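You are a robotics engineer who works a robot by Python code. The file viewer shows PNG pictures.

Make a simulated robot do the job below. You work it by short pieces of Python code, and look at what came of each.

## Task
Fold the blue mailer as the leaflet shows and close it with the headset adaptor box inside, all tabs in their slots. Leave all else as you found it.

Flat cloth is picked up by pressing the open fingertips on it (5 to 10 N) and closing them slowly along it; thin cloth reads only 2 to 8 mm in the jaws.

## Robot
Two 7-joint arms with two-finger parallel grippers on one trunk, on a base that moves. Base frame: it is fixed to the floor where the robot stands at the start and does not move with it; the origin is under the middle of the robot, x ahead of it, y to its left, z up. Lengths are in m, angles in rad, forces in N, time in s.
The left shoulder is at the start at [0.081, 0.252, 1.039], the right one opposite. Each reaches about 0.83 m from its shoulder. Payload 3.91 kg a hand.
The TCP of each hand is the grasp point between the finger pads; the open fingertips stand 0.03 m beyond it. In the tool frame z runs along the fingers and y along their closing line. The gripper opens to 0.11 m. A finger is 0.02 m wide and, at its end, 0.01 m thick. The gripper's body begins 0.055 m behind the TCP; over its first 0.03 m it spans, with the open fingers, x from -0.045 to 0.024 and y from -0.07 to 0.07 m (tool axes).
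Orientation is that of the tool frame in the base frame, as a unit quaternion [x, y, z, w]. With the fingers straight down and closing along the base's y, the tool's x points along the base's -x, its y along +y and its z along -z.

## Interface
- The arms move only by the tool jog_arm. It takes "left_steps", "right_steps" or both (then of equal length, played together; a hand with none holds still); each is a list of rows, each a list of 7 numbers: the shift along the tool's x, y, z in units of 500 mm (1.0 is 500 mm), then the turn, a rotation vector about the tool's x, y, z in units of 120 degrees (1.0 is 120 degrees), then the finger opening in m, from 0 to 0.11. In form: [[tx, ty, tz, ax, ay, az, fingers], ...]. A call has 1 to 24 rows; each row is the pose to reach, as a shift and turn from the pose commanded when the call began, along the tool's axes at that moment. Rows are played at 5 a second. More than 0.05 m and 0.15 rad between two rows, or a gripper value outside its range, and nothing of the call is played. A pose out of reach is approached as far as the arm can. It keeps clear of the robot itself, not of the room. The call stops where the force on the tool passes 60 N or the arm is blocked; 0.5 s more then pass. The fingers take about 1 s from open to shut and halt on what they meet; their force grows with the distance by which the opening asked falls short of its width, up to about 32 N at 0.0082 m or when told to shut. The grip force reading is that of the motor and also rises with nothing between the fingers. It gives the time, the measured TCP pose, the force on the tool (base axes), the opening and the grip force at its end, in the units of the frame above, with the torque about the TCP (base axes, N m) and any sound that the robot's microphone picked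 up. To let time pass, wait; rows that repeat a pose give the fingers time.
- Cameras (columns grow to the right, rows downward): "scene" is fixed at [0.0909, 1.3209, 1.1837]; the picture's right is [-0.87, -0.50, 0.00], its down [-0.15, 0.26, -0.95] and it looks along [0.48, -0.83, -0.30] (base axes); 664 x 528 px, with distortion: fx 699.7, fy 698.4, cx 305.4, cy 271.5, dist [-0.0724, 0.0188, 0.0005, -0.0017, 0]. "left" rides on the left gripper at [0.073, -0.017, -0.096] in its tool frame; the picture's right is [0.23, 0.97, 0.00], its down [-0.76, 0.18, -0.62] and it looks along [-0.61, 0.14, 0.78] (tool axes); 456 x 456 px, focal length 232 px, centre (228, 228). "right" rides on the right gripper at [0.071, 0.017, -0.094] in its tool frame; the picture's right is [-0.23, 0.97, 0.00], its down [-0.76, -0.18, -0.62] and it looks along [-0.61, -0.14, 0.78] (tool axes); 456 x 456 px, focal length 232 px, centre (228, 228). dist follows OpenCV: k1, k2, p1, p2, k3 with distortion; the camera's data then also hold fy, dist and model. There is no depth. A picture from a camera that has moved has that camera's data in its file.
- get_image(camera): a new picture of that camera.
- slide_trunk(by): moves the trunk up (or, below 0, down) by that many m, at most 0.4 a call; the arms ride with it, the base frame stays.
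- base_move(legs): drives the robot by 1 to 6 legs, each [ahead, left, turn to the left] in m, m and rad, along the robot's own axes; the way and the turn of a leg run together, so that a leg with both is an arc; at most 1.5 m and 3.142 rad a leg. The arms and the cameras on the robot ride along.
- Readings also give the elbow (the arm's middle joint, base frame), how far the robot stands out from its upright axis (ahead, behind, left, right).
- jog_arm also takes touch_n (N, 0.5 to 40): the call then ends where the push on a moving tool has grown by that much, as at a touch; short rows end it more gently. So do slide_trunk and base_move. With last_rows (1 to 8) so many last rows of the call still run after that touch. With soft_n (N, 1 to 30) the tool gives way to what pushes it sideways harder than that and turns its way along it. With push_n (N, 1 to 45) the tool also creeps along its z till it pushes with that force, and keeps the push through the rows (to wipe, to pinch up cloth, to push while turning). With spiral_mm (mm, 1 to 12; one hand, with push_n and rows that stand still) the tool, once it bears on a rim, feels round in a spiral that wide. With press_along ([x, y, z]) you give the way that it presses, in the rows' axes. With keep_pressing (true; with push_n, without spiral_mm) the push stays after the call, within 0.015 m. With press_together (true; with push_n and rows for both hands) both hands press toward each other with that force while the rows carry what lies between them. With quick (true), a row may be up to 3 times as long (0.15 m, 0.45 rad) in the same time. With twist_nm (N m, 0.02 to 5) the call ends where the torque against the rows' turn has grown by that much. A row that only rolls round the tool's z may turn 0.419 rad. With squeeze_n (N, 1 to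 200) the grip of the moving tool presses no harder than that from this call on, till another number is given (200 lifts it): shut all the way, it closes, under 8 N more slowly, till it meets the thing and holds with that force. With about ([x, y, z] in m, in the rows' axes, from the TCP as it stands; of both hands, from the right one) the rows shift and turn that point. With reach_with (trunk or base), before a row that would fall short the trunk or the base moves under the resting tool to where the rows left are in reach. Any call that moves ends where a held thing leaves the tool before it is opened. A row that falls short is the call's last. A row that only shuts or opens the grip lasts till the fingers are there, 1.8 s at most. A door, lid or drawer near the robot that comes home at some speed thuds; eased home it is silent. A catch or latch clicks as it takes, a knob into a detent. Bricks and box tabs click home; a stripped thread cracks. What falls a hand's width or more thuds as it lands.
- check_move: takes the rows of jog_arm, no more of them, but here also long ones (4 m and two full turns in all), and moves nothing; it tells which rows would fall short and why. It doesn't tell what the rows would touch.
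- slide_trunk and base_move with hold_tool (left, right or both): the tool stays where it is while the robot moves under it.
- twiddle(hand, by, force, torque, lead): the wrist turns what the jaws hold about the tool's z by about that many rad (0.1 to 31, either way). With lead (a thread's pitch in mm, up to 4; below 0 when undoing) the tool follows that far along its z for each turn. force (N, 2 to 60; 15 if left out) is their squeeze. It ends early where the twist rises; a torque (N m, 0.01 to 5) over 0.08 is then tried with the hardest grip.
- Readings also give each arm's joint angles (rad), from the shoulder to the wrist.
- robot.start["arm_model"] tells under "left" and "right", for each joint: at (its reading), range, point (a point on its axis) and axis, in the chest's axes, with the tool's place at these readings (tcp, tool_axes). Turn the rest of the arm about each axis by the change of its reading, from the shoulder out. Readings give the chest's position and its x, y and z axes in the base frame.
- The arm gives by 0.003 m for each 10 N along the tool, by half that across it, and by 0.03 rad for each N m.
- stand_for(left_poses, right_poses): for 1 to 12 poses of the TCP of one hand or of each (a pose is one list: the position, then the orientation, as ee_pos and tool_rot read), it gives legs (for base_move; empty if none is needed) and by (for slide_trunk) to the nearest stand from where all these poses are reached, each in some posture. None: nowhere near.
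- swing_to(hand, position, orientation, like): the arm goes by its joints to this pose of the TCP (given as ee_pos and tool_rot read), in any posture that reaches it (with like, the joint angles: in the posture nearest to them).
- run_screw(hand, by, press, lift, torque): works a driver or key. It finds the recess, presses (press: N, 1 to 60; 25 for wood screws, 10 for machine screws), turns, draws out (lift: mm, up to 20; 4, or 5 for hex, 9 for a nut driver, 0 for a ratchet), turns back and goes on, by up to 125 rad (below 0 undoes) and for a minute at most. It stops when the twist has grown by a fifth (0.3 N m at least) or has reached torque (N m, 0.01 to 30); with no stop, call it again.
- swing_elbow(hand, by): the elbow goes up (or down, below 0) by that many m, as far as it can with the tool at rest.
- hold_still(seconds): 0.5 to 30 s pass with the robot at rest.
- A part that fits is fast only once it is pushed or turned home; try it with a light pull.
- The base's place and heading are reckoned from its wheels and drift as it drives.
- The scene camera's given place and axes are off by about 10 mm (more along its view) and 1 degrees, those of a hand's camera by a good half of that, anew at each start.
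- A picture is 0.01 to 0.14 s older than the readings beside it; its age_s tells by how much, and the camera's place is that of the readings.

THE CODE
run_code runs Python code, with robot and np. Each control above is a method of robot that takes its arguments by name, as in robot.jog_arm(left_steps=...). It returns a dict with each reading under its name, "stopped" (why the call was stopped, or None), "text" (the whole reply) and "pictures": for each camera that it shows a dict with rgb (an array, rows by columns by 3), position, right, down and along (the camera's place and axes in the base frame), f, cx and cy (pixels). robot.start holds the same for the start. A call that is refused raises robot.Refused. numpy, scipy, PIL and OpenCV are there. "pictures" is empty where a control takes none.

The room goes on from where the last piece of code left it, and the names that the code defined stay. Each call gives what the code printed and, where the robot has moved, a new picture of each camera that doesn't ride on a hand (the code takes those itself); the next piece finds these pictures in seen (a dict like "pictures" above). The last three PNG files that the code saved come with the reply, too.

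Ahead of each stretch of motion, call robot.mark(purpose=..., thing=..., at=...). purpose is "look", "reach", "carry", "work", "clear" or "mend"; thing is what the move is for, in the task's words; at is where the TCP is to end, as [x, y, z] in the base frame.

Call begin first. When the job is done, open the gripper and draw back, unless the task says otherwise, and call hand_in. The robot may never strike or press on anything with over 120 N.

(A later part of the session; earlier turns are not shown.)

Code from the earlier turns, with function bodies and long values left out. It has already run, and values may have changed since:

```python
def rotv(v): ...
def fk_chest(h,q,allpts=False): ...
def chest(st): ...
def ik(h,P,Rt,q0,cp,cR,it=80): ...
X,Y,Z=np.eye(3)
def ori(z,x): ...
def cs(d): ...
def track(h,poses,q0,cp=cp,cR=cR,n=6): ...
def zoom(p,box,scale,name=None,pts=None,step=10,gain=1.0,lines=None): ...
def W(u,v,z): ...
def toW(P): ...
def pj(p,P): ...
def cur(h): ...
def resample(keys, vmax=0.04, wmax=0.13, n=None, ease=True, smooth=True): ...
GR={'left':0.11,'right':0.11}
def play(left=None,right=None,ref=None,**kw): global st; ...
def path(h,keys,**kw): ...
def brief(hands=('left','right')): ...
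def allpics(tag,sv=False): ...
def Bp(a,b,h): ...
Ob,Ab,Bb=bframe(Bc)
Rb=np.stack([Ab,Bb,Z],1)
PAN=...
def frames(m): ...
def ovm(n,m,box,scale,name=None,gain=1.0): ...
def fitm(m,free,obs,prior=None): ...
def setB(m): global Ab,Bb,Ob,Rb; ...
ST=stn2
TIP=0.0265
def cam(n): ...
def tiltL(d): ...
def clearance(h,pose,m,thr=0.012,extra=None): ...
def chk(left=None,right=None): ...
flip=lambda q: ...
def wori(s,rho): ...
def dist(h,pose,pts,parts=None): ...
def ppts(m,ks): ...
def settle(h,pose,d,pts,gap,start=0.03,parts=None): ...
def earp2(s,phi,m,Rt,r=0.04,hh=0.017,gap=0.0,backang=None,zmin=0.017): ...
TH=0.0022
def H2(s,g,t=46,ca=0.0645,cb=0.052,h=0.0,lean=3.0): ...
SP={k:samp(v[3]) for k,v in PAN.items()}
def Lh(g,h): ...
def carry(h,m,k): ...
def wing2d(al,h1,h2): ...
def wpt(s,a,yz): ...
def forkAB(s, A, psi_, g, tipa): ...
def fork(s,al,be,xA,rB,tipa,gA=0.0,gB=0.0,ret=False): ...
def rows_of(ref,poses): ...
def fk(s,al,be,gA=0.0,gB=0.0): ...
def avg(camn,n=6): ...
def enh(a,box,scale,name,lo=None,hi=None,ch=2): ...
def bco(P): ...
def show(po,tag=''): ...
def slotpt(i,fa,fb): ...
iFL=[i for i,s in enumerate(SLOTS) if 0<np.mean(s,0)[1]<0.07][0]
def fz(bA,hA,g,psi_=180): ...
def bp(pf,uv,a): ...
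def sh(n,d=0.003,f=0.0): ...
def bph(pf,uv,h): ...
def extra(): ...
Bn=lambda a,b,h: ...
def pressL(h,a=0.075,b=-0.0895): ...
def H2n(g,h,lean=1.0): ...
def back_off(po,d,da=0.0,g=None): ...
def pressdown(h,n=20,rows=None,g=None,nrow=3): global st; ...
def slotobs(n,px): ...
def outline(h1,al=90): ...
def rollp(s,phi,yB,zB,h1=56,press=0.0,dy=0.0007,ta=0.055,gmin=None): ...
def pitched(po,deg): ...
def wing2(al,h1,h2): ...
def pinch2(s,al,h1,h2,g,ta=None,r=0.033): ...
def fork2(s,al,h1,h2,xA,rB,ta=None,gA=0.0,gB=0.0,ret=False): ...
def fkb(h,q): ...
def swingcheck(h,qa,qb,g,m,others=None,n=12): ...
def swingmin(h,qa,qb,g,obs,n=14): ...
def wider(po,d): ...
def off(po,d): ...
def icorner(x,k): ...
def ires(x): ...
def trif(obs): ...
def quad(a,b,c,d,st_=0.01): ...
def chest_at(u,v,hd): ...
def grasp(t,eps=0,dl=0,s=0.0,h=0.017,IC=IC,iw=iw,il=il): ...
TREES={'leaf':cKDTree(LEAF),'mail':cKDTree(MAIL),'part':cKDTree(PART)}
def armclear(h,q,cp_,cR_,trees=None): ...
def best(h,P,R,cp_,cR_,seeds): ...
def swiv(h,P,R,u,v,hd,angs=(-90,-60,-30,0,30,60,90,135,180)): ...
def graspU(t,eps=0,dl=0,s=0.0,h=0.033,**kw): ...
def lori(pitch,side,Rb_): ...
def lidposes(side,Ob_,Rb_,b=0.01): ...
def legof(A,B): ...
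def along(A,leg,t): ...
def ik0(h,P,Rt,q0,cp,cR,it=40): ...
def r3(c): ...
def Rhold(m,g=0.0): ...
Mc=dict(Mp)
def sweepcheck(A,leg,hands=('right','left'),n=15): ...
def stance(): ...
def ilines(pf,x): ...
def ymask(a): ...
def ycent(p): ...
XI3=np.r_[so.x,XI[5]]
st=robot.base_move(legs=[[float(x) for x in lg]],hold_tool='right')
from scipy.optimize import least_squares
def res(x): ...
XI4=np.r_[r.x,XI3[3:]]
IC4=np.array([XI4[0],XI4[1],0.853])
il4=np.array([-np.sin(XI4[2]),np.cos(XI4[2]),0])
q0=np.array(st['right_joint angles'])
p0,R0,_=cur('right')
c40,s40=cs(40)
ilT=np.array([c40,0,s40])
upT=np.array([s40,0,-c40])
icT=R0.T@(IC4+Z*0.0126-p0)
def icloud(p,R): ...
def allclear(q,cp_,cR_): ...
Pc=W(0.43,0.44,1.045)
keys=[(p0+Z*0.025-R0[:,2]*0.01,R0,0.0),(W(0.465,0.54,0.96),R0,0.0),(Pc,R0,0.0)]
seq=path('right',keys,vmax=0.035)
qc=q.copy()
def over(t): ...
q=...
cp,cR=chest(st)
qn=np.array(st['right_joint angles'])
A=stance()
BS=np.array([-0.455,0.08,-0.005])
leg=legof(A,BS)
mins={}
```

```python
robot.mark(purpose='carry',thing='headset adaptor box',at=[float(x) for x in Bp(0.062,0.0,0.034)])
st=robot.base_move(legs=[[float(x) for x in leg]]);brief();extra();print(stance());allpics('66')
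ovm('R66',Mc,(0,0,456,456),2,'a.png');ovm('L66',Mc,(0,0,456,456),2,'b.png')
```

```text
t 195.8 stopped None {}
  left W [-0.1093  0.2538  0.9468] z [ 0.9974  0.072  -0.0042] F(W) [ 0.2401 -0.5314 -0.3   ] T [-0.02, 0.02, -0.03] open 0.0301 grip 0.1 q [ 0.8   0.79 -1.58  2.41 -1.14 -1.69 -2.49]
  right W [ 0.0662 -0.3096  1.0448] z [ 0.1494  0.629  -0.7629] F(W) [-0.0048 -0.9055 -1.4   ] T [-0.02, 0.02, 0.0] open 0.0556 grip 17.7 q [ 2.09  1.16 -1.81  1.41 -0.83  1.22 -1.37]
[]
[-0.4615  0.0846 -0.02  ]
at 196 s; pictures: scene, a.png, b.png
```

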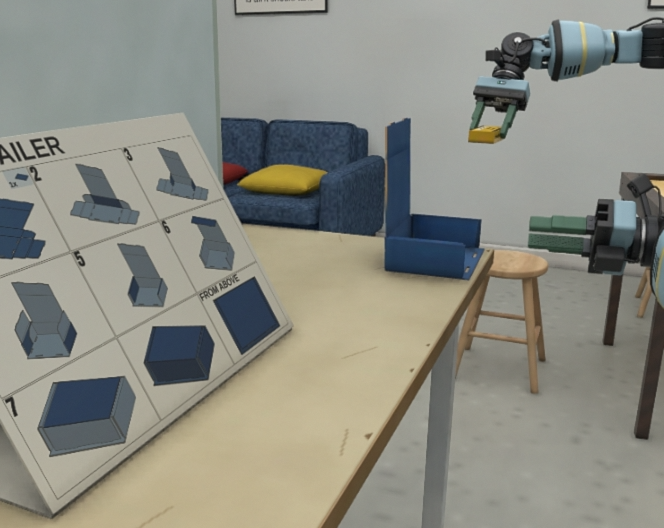

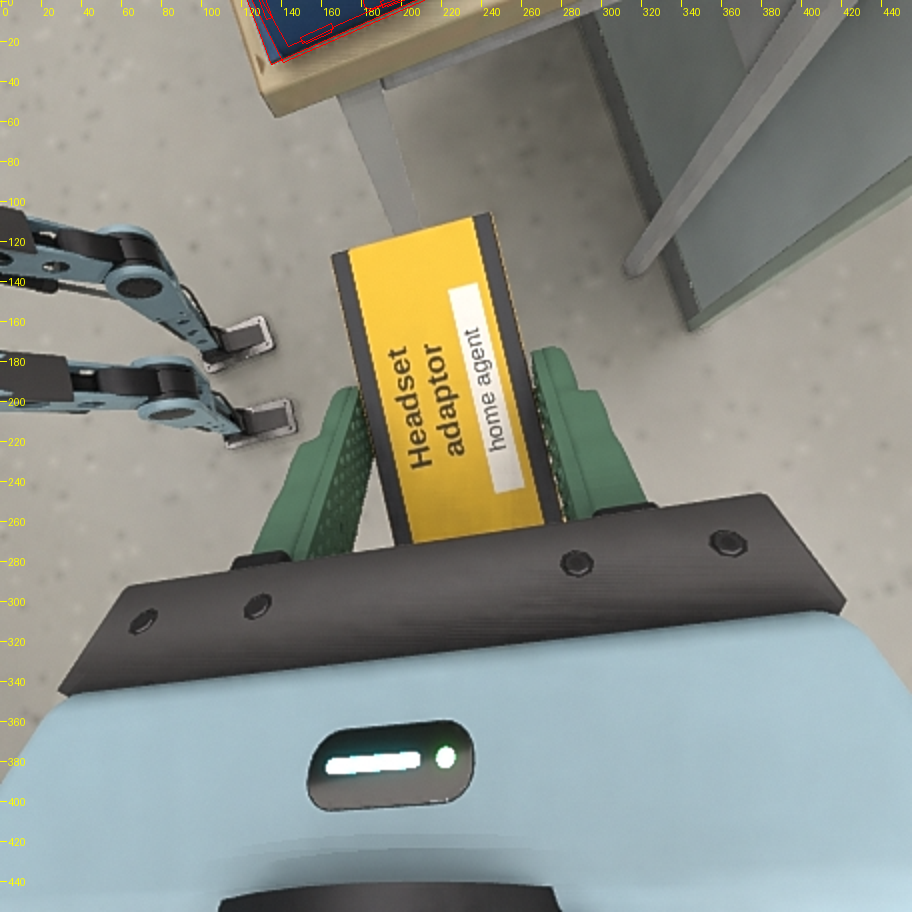

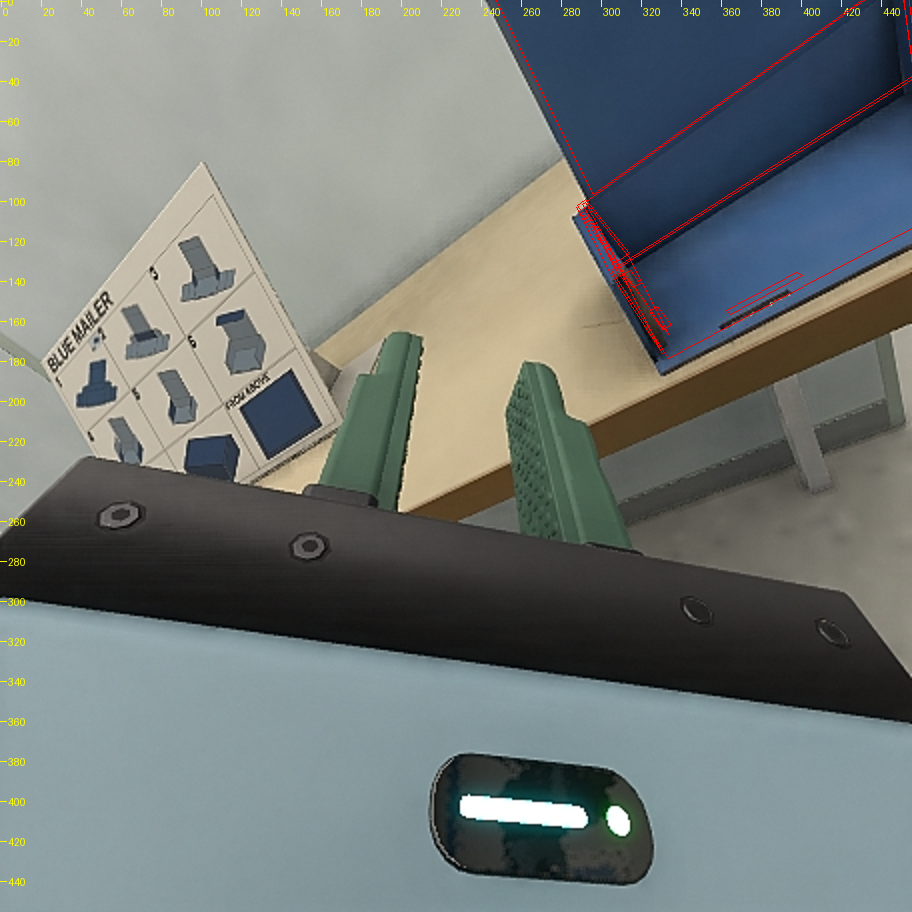

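```python
print(ST)
zoom(cam('R66'),(150,90,300,290),5,'a.png',step=10)
zoom(cam('L66'),(280,90,420,200),7,'b.png',step=10,gain=1.5)
zoom(cam('R66'),(100,0,230,70),7,'c.png',step=10,gain=1.5)
```

```text
{0: array([ 0.001 ,  0.0007, -0.002 ]), 1: array([0., 0., 0.])}
at 196 s; pictures: a.png, b.png, c.png
```

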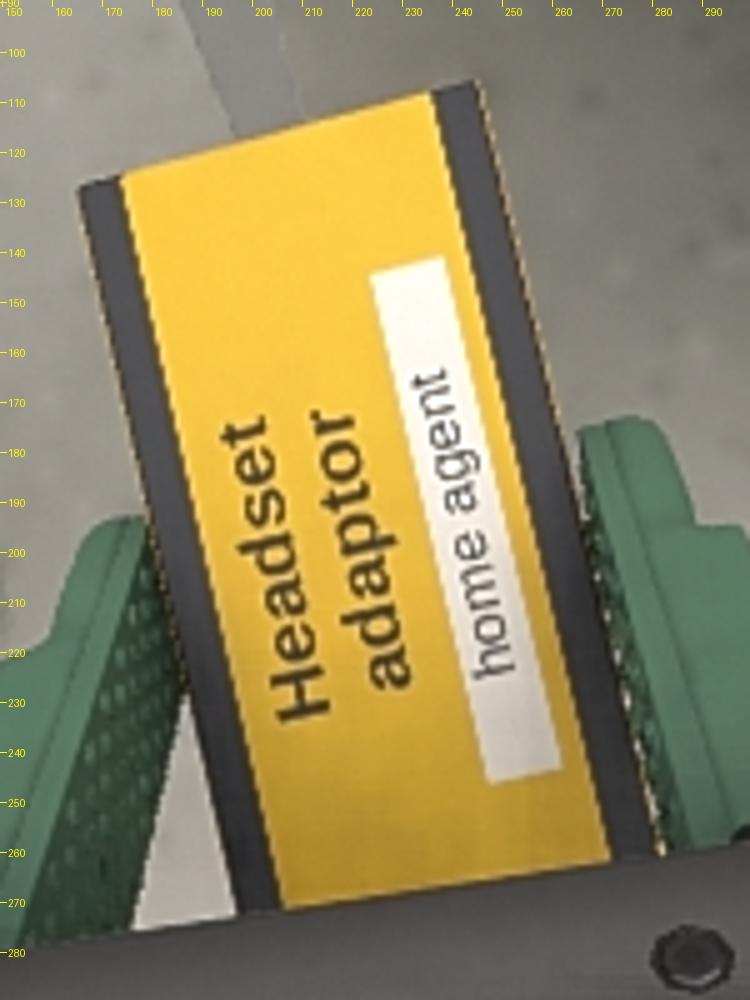

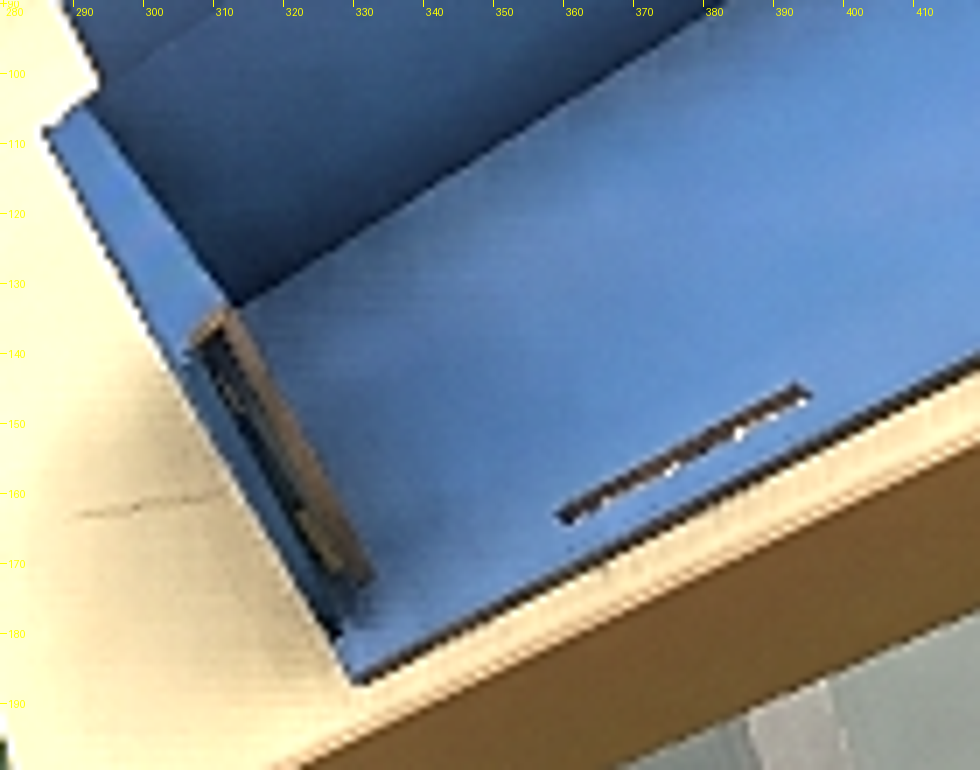

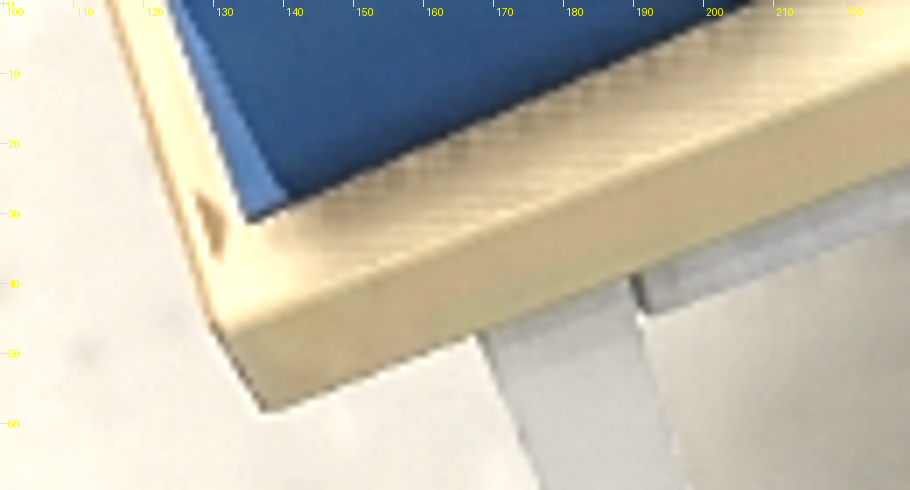

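```python
pf=cam('R64')
def res(x):
    xx=np.r_[x,XI3[3:]]
    r=[pj(pf,icorner(xx,k))[0]-np.array(v) for k,v in {'FTL':(165.2,126.7),'BTL':(244.6,105.4)}.items()]
    o=[]
    for a,b,pt in(('BTL','BTR',(281.0,260.5)),('FTL','FTR',(196.7,272.0))):
        e=pj(pf,np.array([icorner(xx,a),icorner(xx,b)]));d=e[1]-e[0];d/=np.linalg.norm(d);p=np.array(pt)-e[0];o.append(d[0]*p[1]-d[1]*p[0])
    return np.r_[np.concatenate(r),o]
r=least_squares(res,XI4[:3]);print(r.x,r.fun)
yaw5=r.x[2];RI=np.stack([[-np.sin(yaw5),np.cos(yaw5),0],[np.cos(yaw5),np.sin(yaw5),0],Z],1)  # long, wide, up
ilT=R0.T@RI[:,0];iwT=R0.T@RI[:,1];upT=R0.T@Z;icT=R0.T@(np.array([r.x[0],r.x[1],0.853+0.0126])-p0)
print(ilT,iwT,upT,icT)
def icloud(p,R):
    g=np.stack(np.meshgrid(np.linspace(-.054,.054,19),np.linspace(-.027,.027,10),np.linspace(-.0126,.0126,5)),-1).reshape(-1,3)
    return (icT+g[:,0:1]*ilT+g[:,1:2]*iwT+g[:,2:3]*upT)@R.T+p
def ipose(a,b,h,yaw=0,pit=0):
    # TCP pose with the item's centre at (a,b), its underside h over the floor of the tray
    Q=rotv(Z*np.radians(yaw))@rotv(Ab*np.radians(pit))
    R=Q@np.stack([Bb,Ab,Z],1)@np.stack([ilT,iwT,upT],1).T
    return Bp(a,b,h+0.0126)-R@icT,R
M1=fitm(Mc,['u','v','yaw'],[('L66','base',(0,0.094),(330.3,186.0)),('L66','base',slotpt(iFL,1,1),(358.7,162.7)),('L66','base',slotpt(iFL,1,0),(393.6,144.0)),('R66','base',(0,-0.094),(134.7,31.0))],prior={'yaw':(0.04,0.01)})
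M2=fitm(Mc,['u','v','yaw','z'],[('L66','base',(0,0.094),(330.3,186.0)),('L66','base',slotpt(iFL,1,1),(358.7,162.7)),('L66','base',slotpt(iFL,1,0),(393.6,144.0)),('R66','base',(0,-0.094),(134.7,31.0))],prior={'yaw':(0.04,0.01)})
setB(M1)
for b in (0.0,0.01,0.02):
    P,R=ipose(0.07,b,0.0);print(b,bco(P),np.linalg.det(R),clearance('right',(P,R,0.075),M1,0.025))
```

```text
[0.7945 0.7844 0.5927] [-0.9493  0.0362  0.842  -0.028   0.6148 -0.5824]
[ 0.7653 -0.057   0.6412] [-0.0021  0.9958  0.0911] [ 0.6437  0.071  -0.762 ] [-0.0039  0.0013  0.0257]
{'u': 0.0049, 'v': 0.1128, 'yaw': 0.0541} res [-0.6  0.2  0.  -0.9  0.4 -1.5 -4.5 -1.7  1.4]
{'u': 0.0103, 'v': 0.1122, 'yaw': 0.0419, 'z': 0.8505} res [ 0.1  0.   0.1 -0.2 -0.4 -0.  -0.2  0.4  0.2]
0.0 [ 0.0663 -0.0135  0.0346] 1.0000000000000004 mod/flapR:0.1 mod/spineR:0.1 mod/wallR:3.2 tip-/base:4.6 tip-/table:6.9 tip+/base:10.7 tip+/table:12.7 fing+/back:17.1 mod/earR:17.7 tip+/back:18.2 fing+/lid:18.6 body/lid:18.8 body/flapR:19.5 body/spineR:19.5 fing-/base:22.4 body/back:22.6 tip+/lid:23.4 body/earR:23.7 body/wallR:24.2 fing-/table:24.4
0.01 [ 0.0663 -0.0035  0.0346] 1.0000000000000004 tip-/base:4.6 mod/flapR:6.2 mod/spineR:6.2 tip-/table:6.8 tip+/base:10.8 mod/wallR:10.9 tip+/table:12.7 fing+/back:17.1 tip+/back:18.2 fing+/lid:18.6 body/lid:18.8 mod/earR:19.9 fing-/base:22.3 body/back:22.6 tip+/lid:23.4 fing-/table:24.4
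0.02 [0.0663 0.0065 0.0346] 1.0000000000000004 tip-/base:4.8 tip-/table:6.9 tip+/base:10.7 tip+/table:12.8 mod/flapR:13.8 mod/spineR:13.8 fing+/back:17.1 tip+/back:18.3 mod/wallR:18.5 fing+/lid:18.6 body/lid:18.9 fing-/base:22.3 body/back:22.6 tip+/lid:23.4 fing-/table:24.4
at 196 s; pictures: none, as the robot has not moved
```

```python
M1=dict(M2);M1['z']=0.8553;M1['u']=0.008;setB(M1)
P1,R1=ipose(0.066,0.012,0.072)
seq=path('right',[(Bp(0.06,-0.12,0.135),R1,0.0),(P1,R1,0.0)],vmax=0.042)
F=frames(M1);MAIL=np.concatenate([SP[k]@F[k][0].T+F[k][1] for k in SP]);from scipy.spatial import cKDTree;TM=cKDTree(MAIL)
for P,R,g in seq: print(bco(P).round(3),round(TM.query(icloud(P,R))[0].min(),3),clearance('right',(P,R,0.056),M1,0.025))
print(chk(right=seq)[:200])
play(right=seq);brief();extra();allpics('67')
ovm('R67',M1,(0,0,456,456),2,'a.png',gain=1.3);ovm('L67',M1,(228,0,456,228),4,'b.png',gain=1.3)
```

```text
[ 0.042 -0.405  0.187] 0.261 
[ 0.046 -0.366  0.181] 0.224 
[ 0.049 -0.327  0.175] 0.186 
[ 0.051 -0.289  0.168] 0.15 
[ 0.054 -0.25   0.161] 0.114 
[ 0.056 -0.212  0.154] 0.08 
[ 0.058 -0.173  0.146] 0.054 
[ 0.059 -0.135  0.138] 0.048 
[ 0.061 -0.097  0.13 ] 0.043 
[ 0.062 -0.059  0.121] 0.034 
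[ 0.062 -0.02   0.111] 0.037 
[ 0.062 -0.001  0.107] 0.029 
every row is in reach
t 198.6 stopped None {}
  left W [-0.1092  0.254   0.9468] z [ 0.9974  0.0721 -0.0044] F(W) [ 0.2285 -0.6307 -0.5   ] T [-0.03, -0.01, 0.01] open 0.0301 grip 0.0 q [ 0.8   0.79 -1.58  2.41 -1.13 -1.69 -2.49]
  right W [0.0724 0.1116 0.9634] z [ 0.065   0.6439 -0.7623] F(W) [ 0.0926  0.7946 -1.    ] T [-0.05, -0.02, -0.03] open 0.0556 grip 17.9 q [ 1.99  0.34 -1.92  1.48 -1.07  0.62 -0.74]
[]
at 199 s; pictures: scene, a.png, b.png
```

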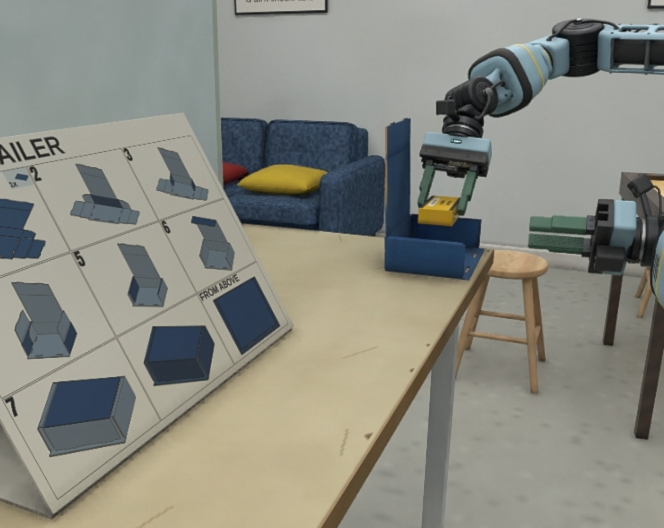

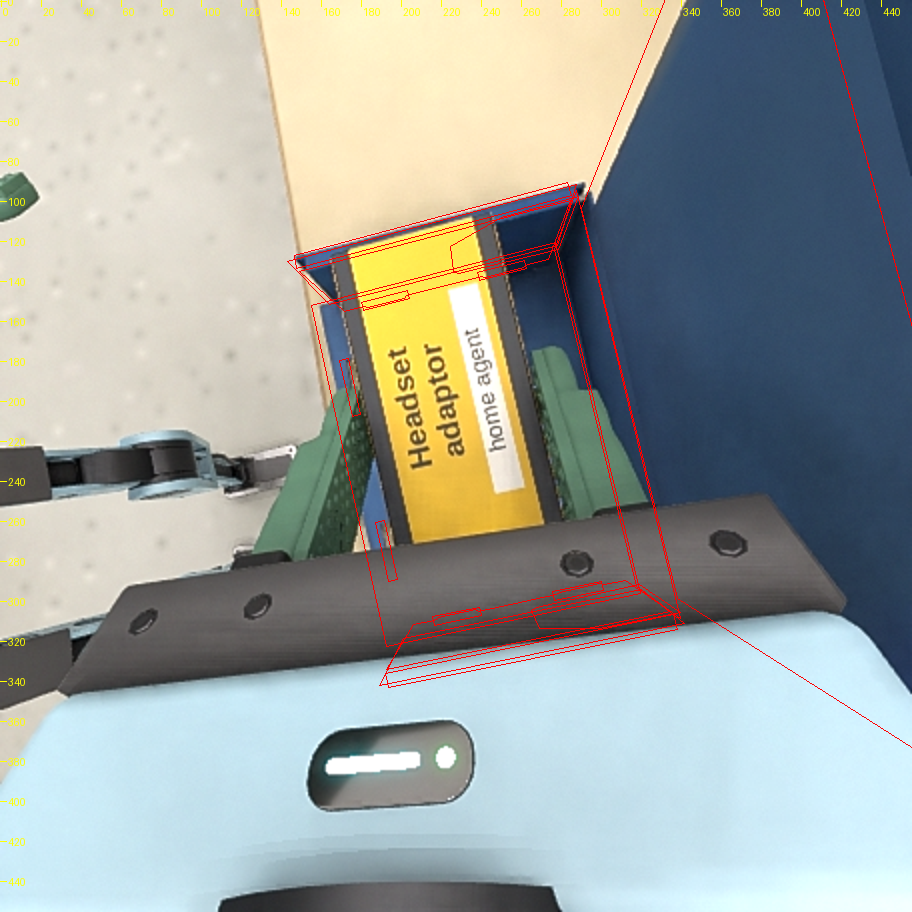

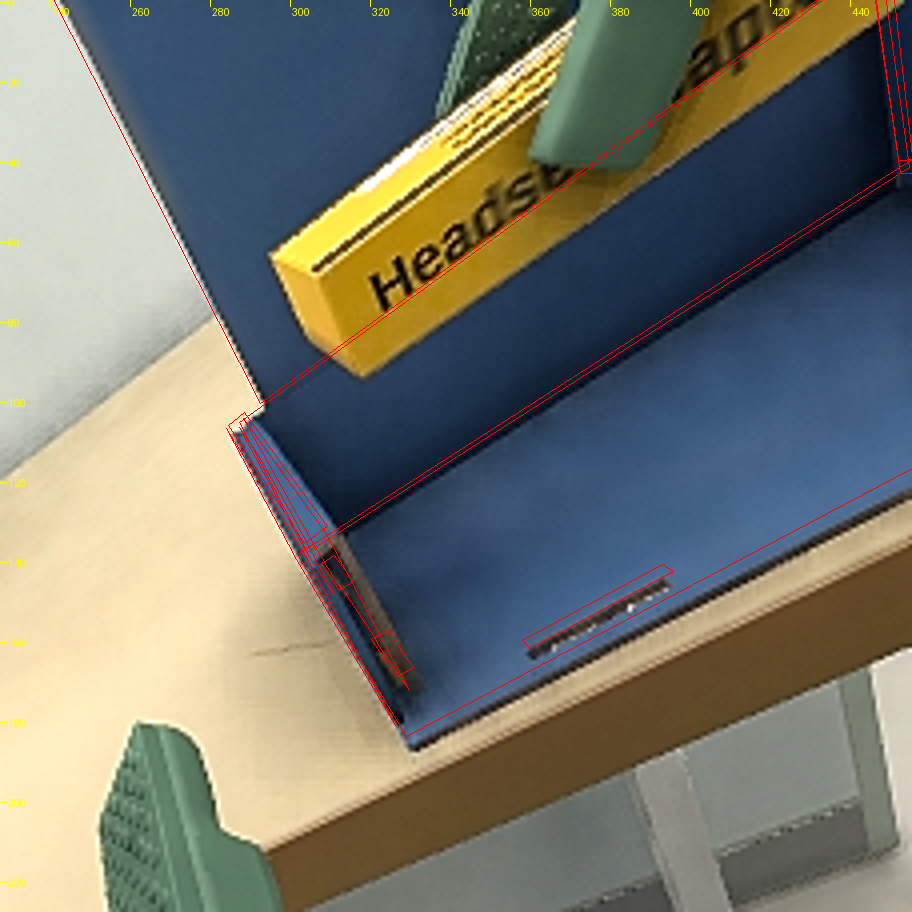

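```python
zoom(cam('R67'),(135,110,205,210),9,'a.png',step=10,gain=1.2)
zoom(cam('R67'),(240,70,330,160),9,'b.png',step=10,gain=2.0)
```

```text
at 199 s; pictures: a.png, b.png
```

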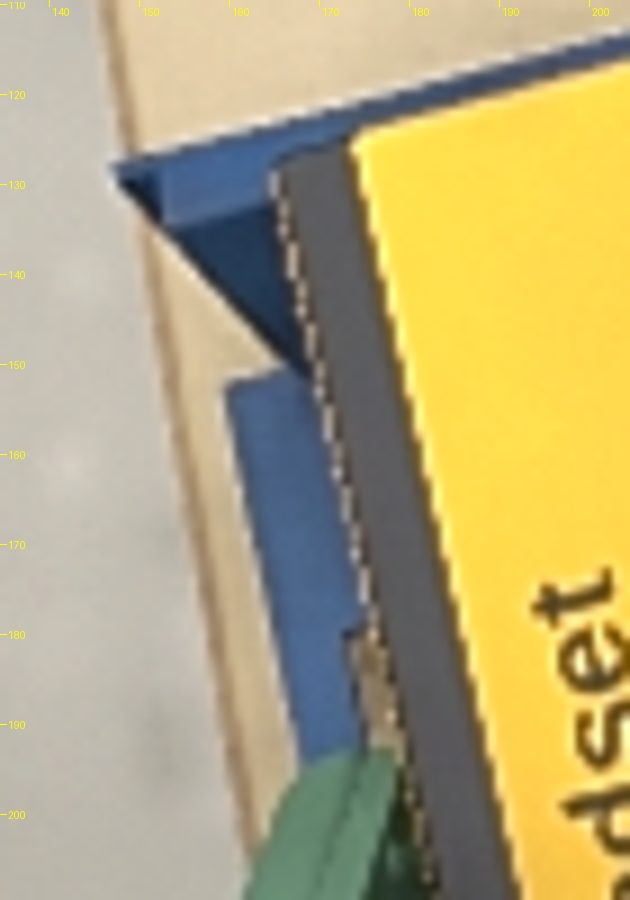

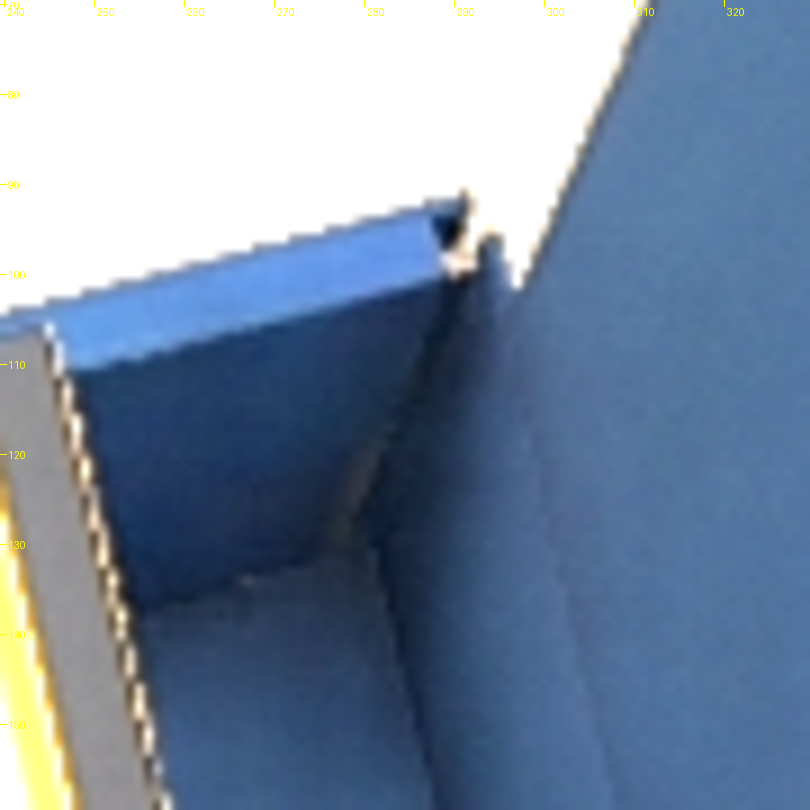

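```python
obs=[('L66','base',(0,0.094),(330.3,186.0)),('L66','base',slotpt(iFL,1,1),(358.7,162.7)),('L66','base',slotpt(iFL,1,0),(393.6,144.0)),('R66','base',(0,-0.094),(134.7,31.0)),
('R67','base',(0,0.094),(159.6,152.0)),('R67','base',slotpt(iFL,0,1),(172.5,179.8)),('R67','wallL',(0.0092,0.1465),(146.7,128.0),-TH),('R67','wallL',(0.136,0.1465),(291.6,91.0),-TH),('R67','lid',(0.188,0.0822),(297.0,101.5),0)]
M3=fitm(M1,['u','v','yaw','z','wallL','back'],obs)
M1=dict(M3);M1['z']=0.8553;M1['wallL']=90;setB(M1)
P2,R2=ipose(0.068,0.016,0.008);P3,R3=ipose(0.068,0.016,-0.008)
print(clearance('right',(P3,R3,0.075),M1,0.02))
```

```text
{'u': 0.0108, 'v': 0.1126, 'yaw': 0.0452, 'z': 0.8509, 'wallL': 89.8, 'back': 83.2} res [-0.5 -0.2 -0.6 -0.4 -1.2 -0.3  0.1 -0.3 -0.5  0.6  0.2 -0.1  0.7  0.7 -2.8 -0.4  0.3  2.1]
tip-/base:-2.1 tip-/table:0.0 tip+/base:2.9 tip+/table:4.7 mod/flapR:5.6 mod/spineR:5.6 mod/wallR:10.3 fing-/base:14.4 fing-/table:16.3 mod/earR:17.2
at 199 s; pictures: none, as the robot has not moved
```

```python
P2,R2=ipose(0.068,0.016,0.007);P3,R3=ipose(0.068,0.016,-0.007)
robot.mark(purpose='carry',thing='headset adaptor box',at=[float(x) for x in ipose(0.068,0.016,0.0)[0]])
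play(right=path('right',[(P2,R2,0.0)],vmax=0.022));brief()
play(right=[(P2+(P3-P2)*k/4,R2,0.0) for k in range(1,5)],touch_n=3.5);brief();extra()
p,R,_=cur('right');print('item underside h',bco(p+R@icT)-[0,0,0.0126])
allpics('68');ovm('R68',M1,(0,0,456,456),2,'a.png',gain=1.3);ovm('L68',M1,(228,0,456,228),4,'b.png',gain=1.3)
```

```text
t 200.1 stopped None {}
  left W [-0.1094  0.2539  0.9467] z [ 0.9975  0.0708 -0.0049] F(W) [ 0.2054 -0.8293 -0.2   ] T [0.0, 0.01, 0.0] open 0.0301 grip 0.1 q [ 0.8   0.79 -1.58  2.4  -1.13 -1.69 -2.48]
  right W [0.0737 0.1193 0.8952] z [ 0.0626  0.6444 -0.7621] F(W) [-0.9865 -0.6905 -0.6   ] T [-0.01, -0.01, -0.01] open 0.0556 grip 18.1 q [ 1.84  0.29 -1.92  1.38 -1.1   0.57 -0.82]
STOPPED stopped in row 4 (right hand): the force on the tool changed by as much as was asked; the commanded pose now lies on the row's line, as far along as the tool got
t 201.4 stopped stopped in row 4 (right hand): the force on the tool changed by as much as was asked; the commanded pose now lies on the row's line, as far along as the tool got {}
  left W [-0.1096  0.2539  0.9466] z [ 0.9975  0.0708 -0.0049] F(W) [ 0.5728 -0.2681 -0.2   ] T [-0.02, 0.02, 0.01] open 0.0301 grip 0.1 q [ 0.8   0.79 -1.58  2.4  -1.13 -1.69 -2.48]
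  right W [0.0744 0.1178 0.8896] z [ 0.06    0.6466 -0.7605] F(W) [0.6538 0.4272 0.1   ] T [0.02, 0.01, 0.02] open 0.0556 grip 18.0 q [ 1.83  0.28 -1.92  1.36 -1.1   0.57 -0.84]
["stopped in row 4 (right hand): the force on the tool changed by as much as was asked; the commanded pose now lies on the row's line, as far along as the tool got"]
item underside h [ 0.0675  0.0158 -0.0003]
at 201 s; pictures: scene, a.png, b.png
```

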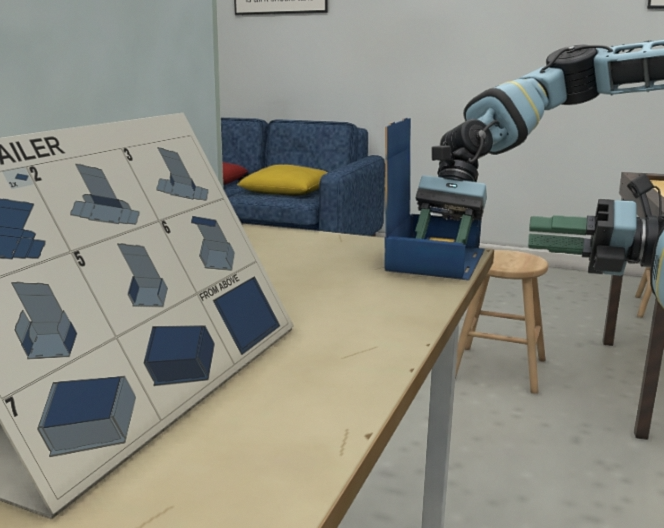

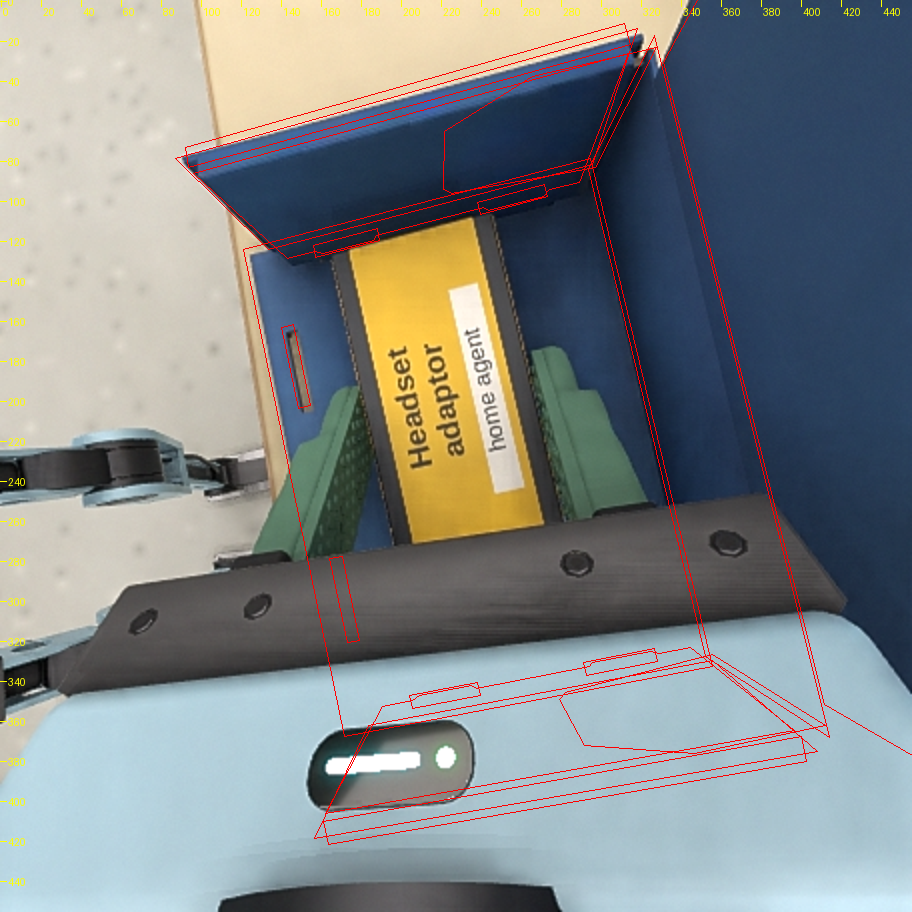

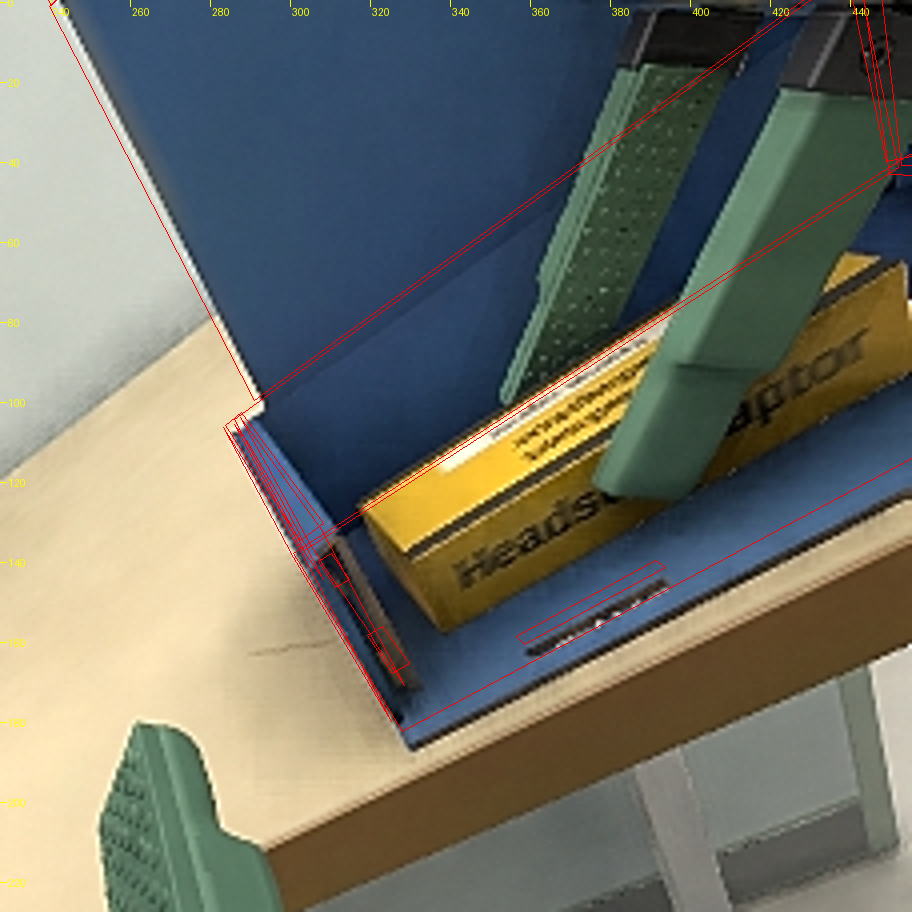

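```python
p,R,_=cur('right');ITEM=icloud(p,R);print(bco(ITEM.min(0)) if False else np.array([bco(x) for x in ITEM]).min(0),np.array([bco(x) for x in ITEM]).max(0))
M1['back']=86;M1['u']=0.0115;setB(M1)
RH=over(83)
def holdp(b,h,a=0.072): return Bp(a,b,h)-RH@np.array([-0.01,0,TIP])
PH=holdp(-0.0895,0.054+0.009)
GR['right']=0.056
keys=[(p+Z*0.022-Bb*0.006,R,0.074),(Bp(0.068,-0.055,0.092),over(58),0.07),(Bp(0.071,-0.10,0.088),over(76),0.062),(PH,RH,0.06)]
seq=[(p,R,0.068),(p+Z*0.003,R,0.074)]+resample([(p+Z*0.003,R,0.074)]+keys,vmax=0.03)
cp,cR=chest(st);q=np.array(st['right_joint angles'])
for P,R_,g in seq:
    q,e,el=ik0('right',P,R_,q,cp,cR);print(bco(P).round(3),q.round(2),clearance('right',(P,R_,g),M1,0.012,{'item':ITEM}))
print(chk(right=seq)[:200])
```

```text
[ 0.0403 -0.0383 -0.0004] [0.0946 0.0699 0.0251]
[0.063 0.002 0.034] [ 1.83  0.29 -1.92  1.37 -1.11  0.57 -0.84] tip+/item:3.8 tip-/base:4.6 fing+/item:4.9 tip-/table:6.6 tip-/item:8.1 mod/flapR:10.2 mod/spineR:10.2 tip+/base:10.2 fing-/item:10.4
[0.063 0.002 0.037] [ 1.83  0.29 -1.92  1.37 -1.1   0.57 -0.83] tip+/item:7.2 tip-/base:7.4 fing+/item:9.1 tip-/table:9.5 tip-/item:11.2
[ 0.063 -0.002  0.052] [ 1.86  0.31 -1.92  1.4  -1.1   0.59 -0.82] tip+/item:9.2 tip-/item:11.3
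[ 0.064 -0.016  0.071] [ 1.82  0.39 -1.82  1.42 -1.02  0.63 -0.95] 
[ 0.066 -0.037  0.087] [ 1.74  0.46 -1.69  1.4  -0.91  0.71 -1.11] 
[ 0.068 -0.057  0.092] [ 1.65  0.51 -1.58  1.36 -0.8   0.79 -1.27] 
[ 0.069 -0.075  0.091] [ 1.55  0.55 -1.47  1.33 -0.7   0.84 -1.42] 
[ 0.07  -0.092  0.089] [ 1.46  0.57 -1.38  1.28 -0.61  0.91 -1.56] 
[ 0.072 -0.108  0.083] [ 1.38  0.56 -1.29  1.2  -0.52  1.   -1.68] 
[ 0.072 -0.115  0.076] [ 1.33  0.54 -1.25  1.15 -0.47  1.05 -1.75] tip+/flapR:10.1 tip+/spineR:10.1 tip-/flapR:10.1 tip-/spineR:10.1 tip+/wallR:10.6 tip-/wallR:10.6
every row is in reach
at 201 s; pictures: scene
```

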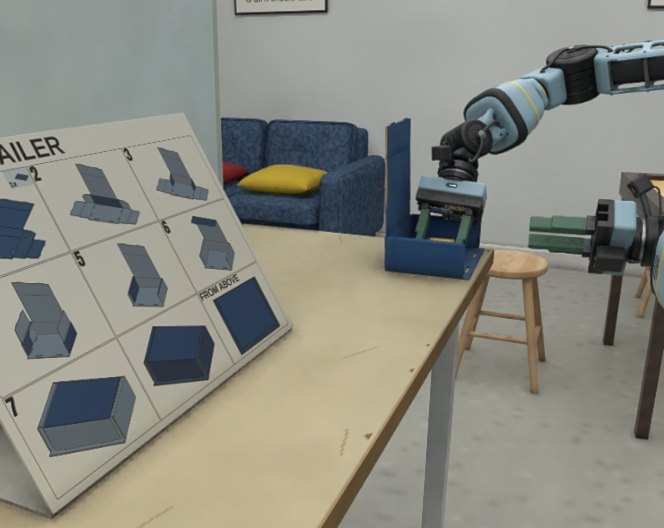

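```python
robot.mark(purpose='clear',thing='headset adaptor box',at=[float(x) for x in seq[4][0]])
play(right=seq[:1],squeeze_n=200)
robot.mark(purpose='reach',thing='blue mailer, right side wall',at=[float(x) for x in PH])
play(right=seq[1:]);brief();extra()
allpics('69');ovm('R69',M1,(0,0,456,456),2,'a.png',gain=1.3);ovm('L69',M1,(228,0,456,228),4,'b.png',gain=1.3)
```

```text
t 204.4 stopped None {}
  left W [-0.1094  0.2539  0.9467] z [ 0.9975  0.0708 -0.0049] F(W) [0.7879 0.7136 0.3   ] T [-0.03, 0.02, 0.0] open 0.0301 grip 0.1 q [ 0.8   0.79 -1.58  2.4  -1.13 -1.69 -2.48]
  right W [0.0867 0.0018 0.932 ] z [-0.0431  0.9907 -0.1292] F(W) [-0.134  -0.2864  0.7   ] T [-0.02, 0.01, 0.0] open 0.0603 grip 0.0 q [ 1.32  0.54 -1.23  1.16 -0.51  1.04 -1.73]
[]
at 204 s; pictures: scene, a.png, b.png
```

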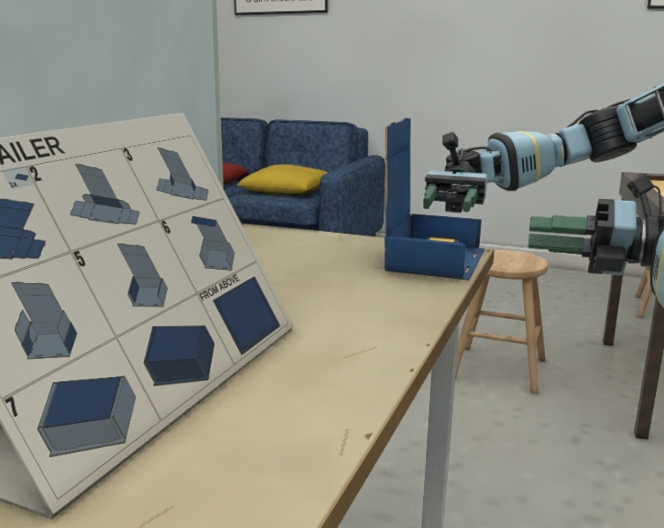

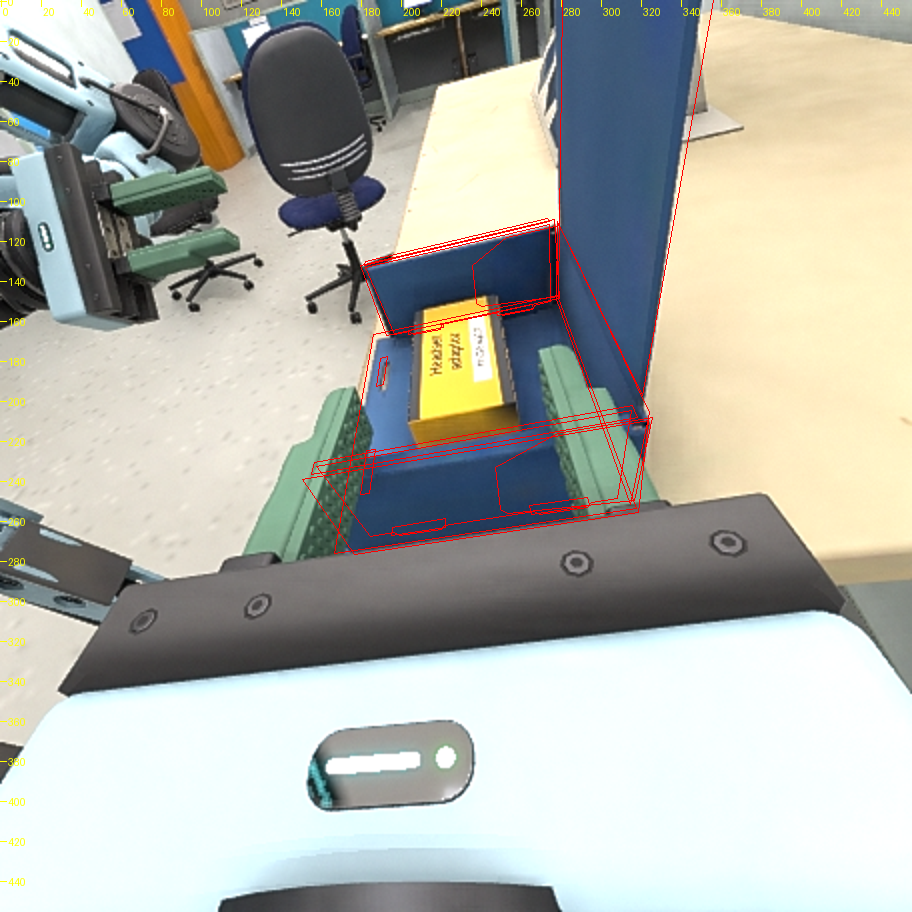

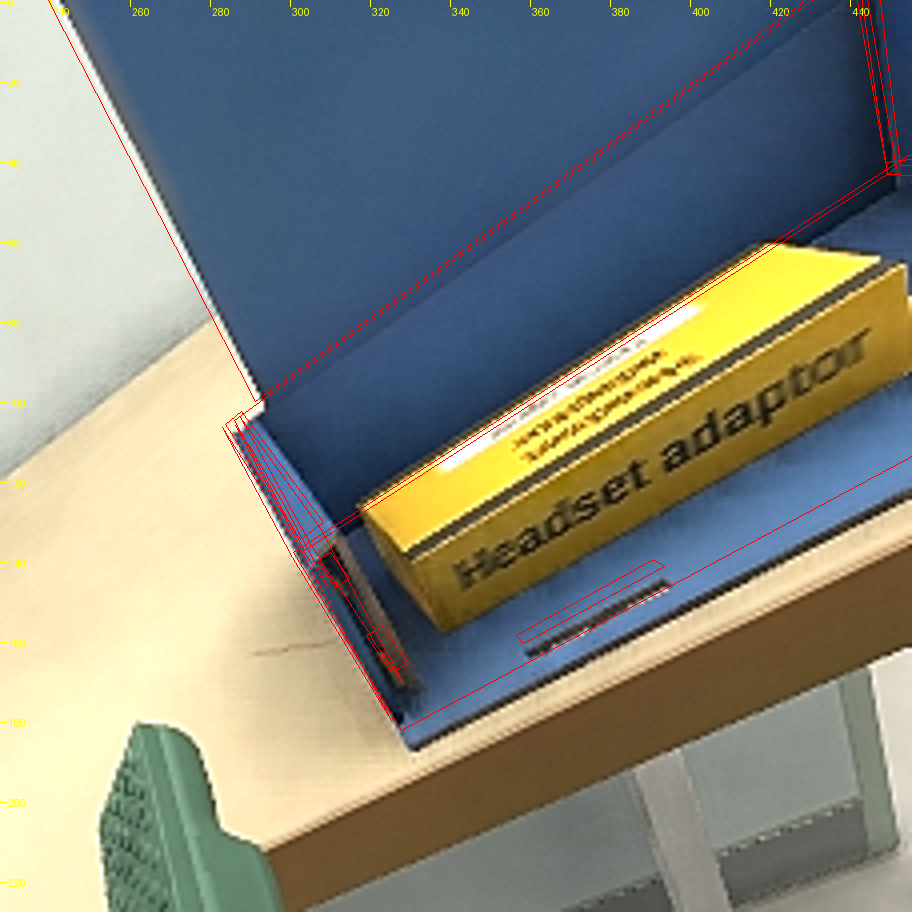

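```python
pf=cam('R69');pf['rgb']=avg('right',6)
zoom(pf,(140,170,340,290),5,'a.png',step=10,gain=1.3)
zoom(pf,(170,100,300,200),7,'b.png',step=10,gain=1.3)
zoom(cam('R68'),(80,60,180,220),6,'c.png',step=10,gain=1.3)
```

```text
at 204 s; pictures: a.png, b.png, c.png
```

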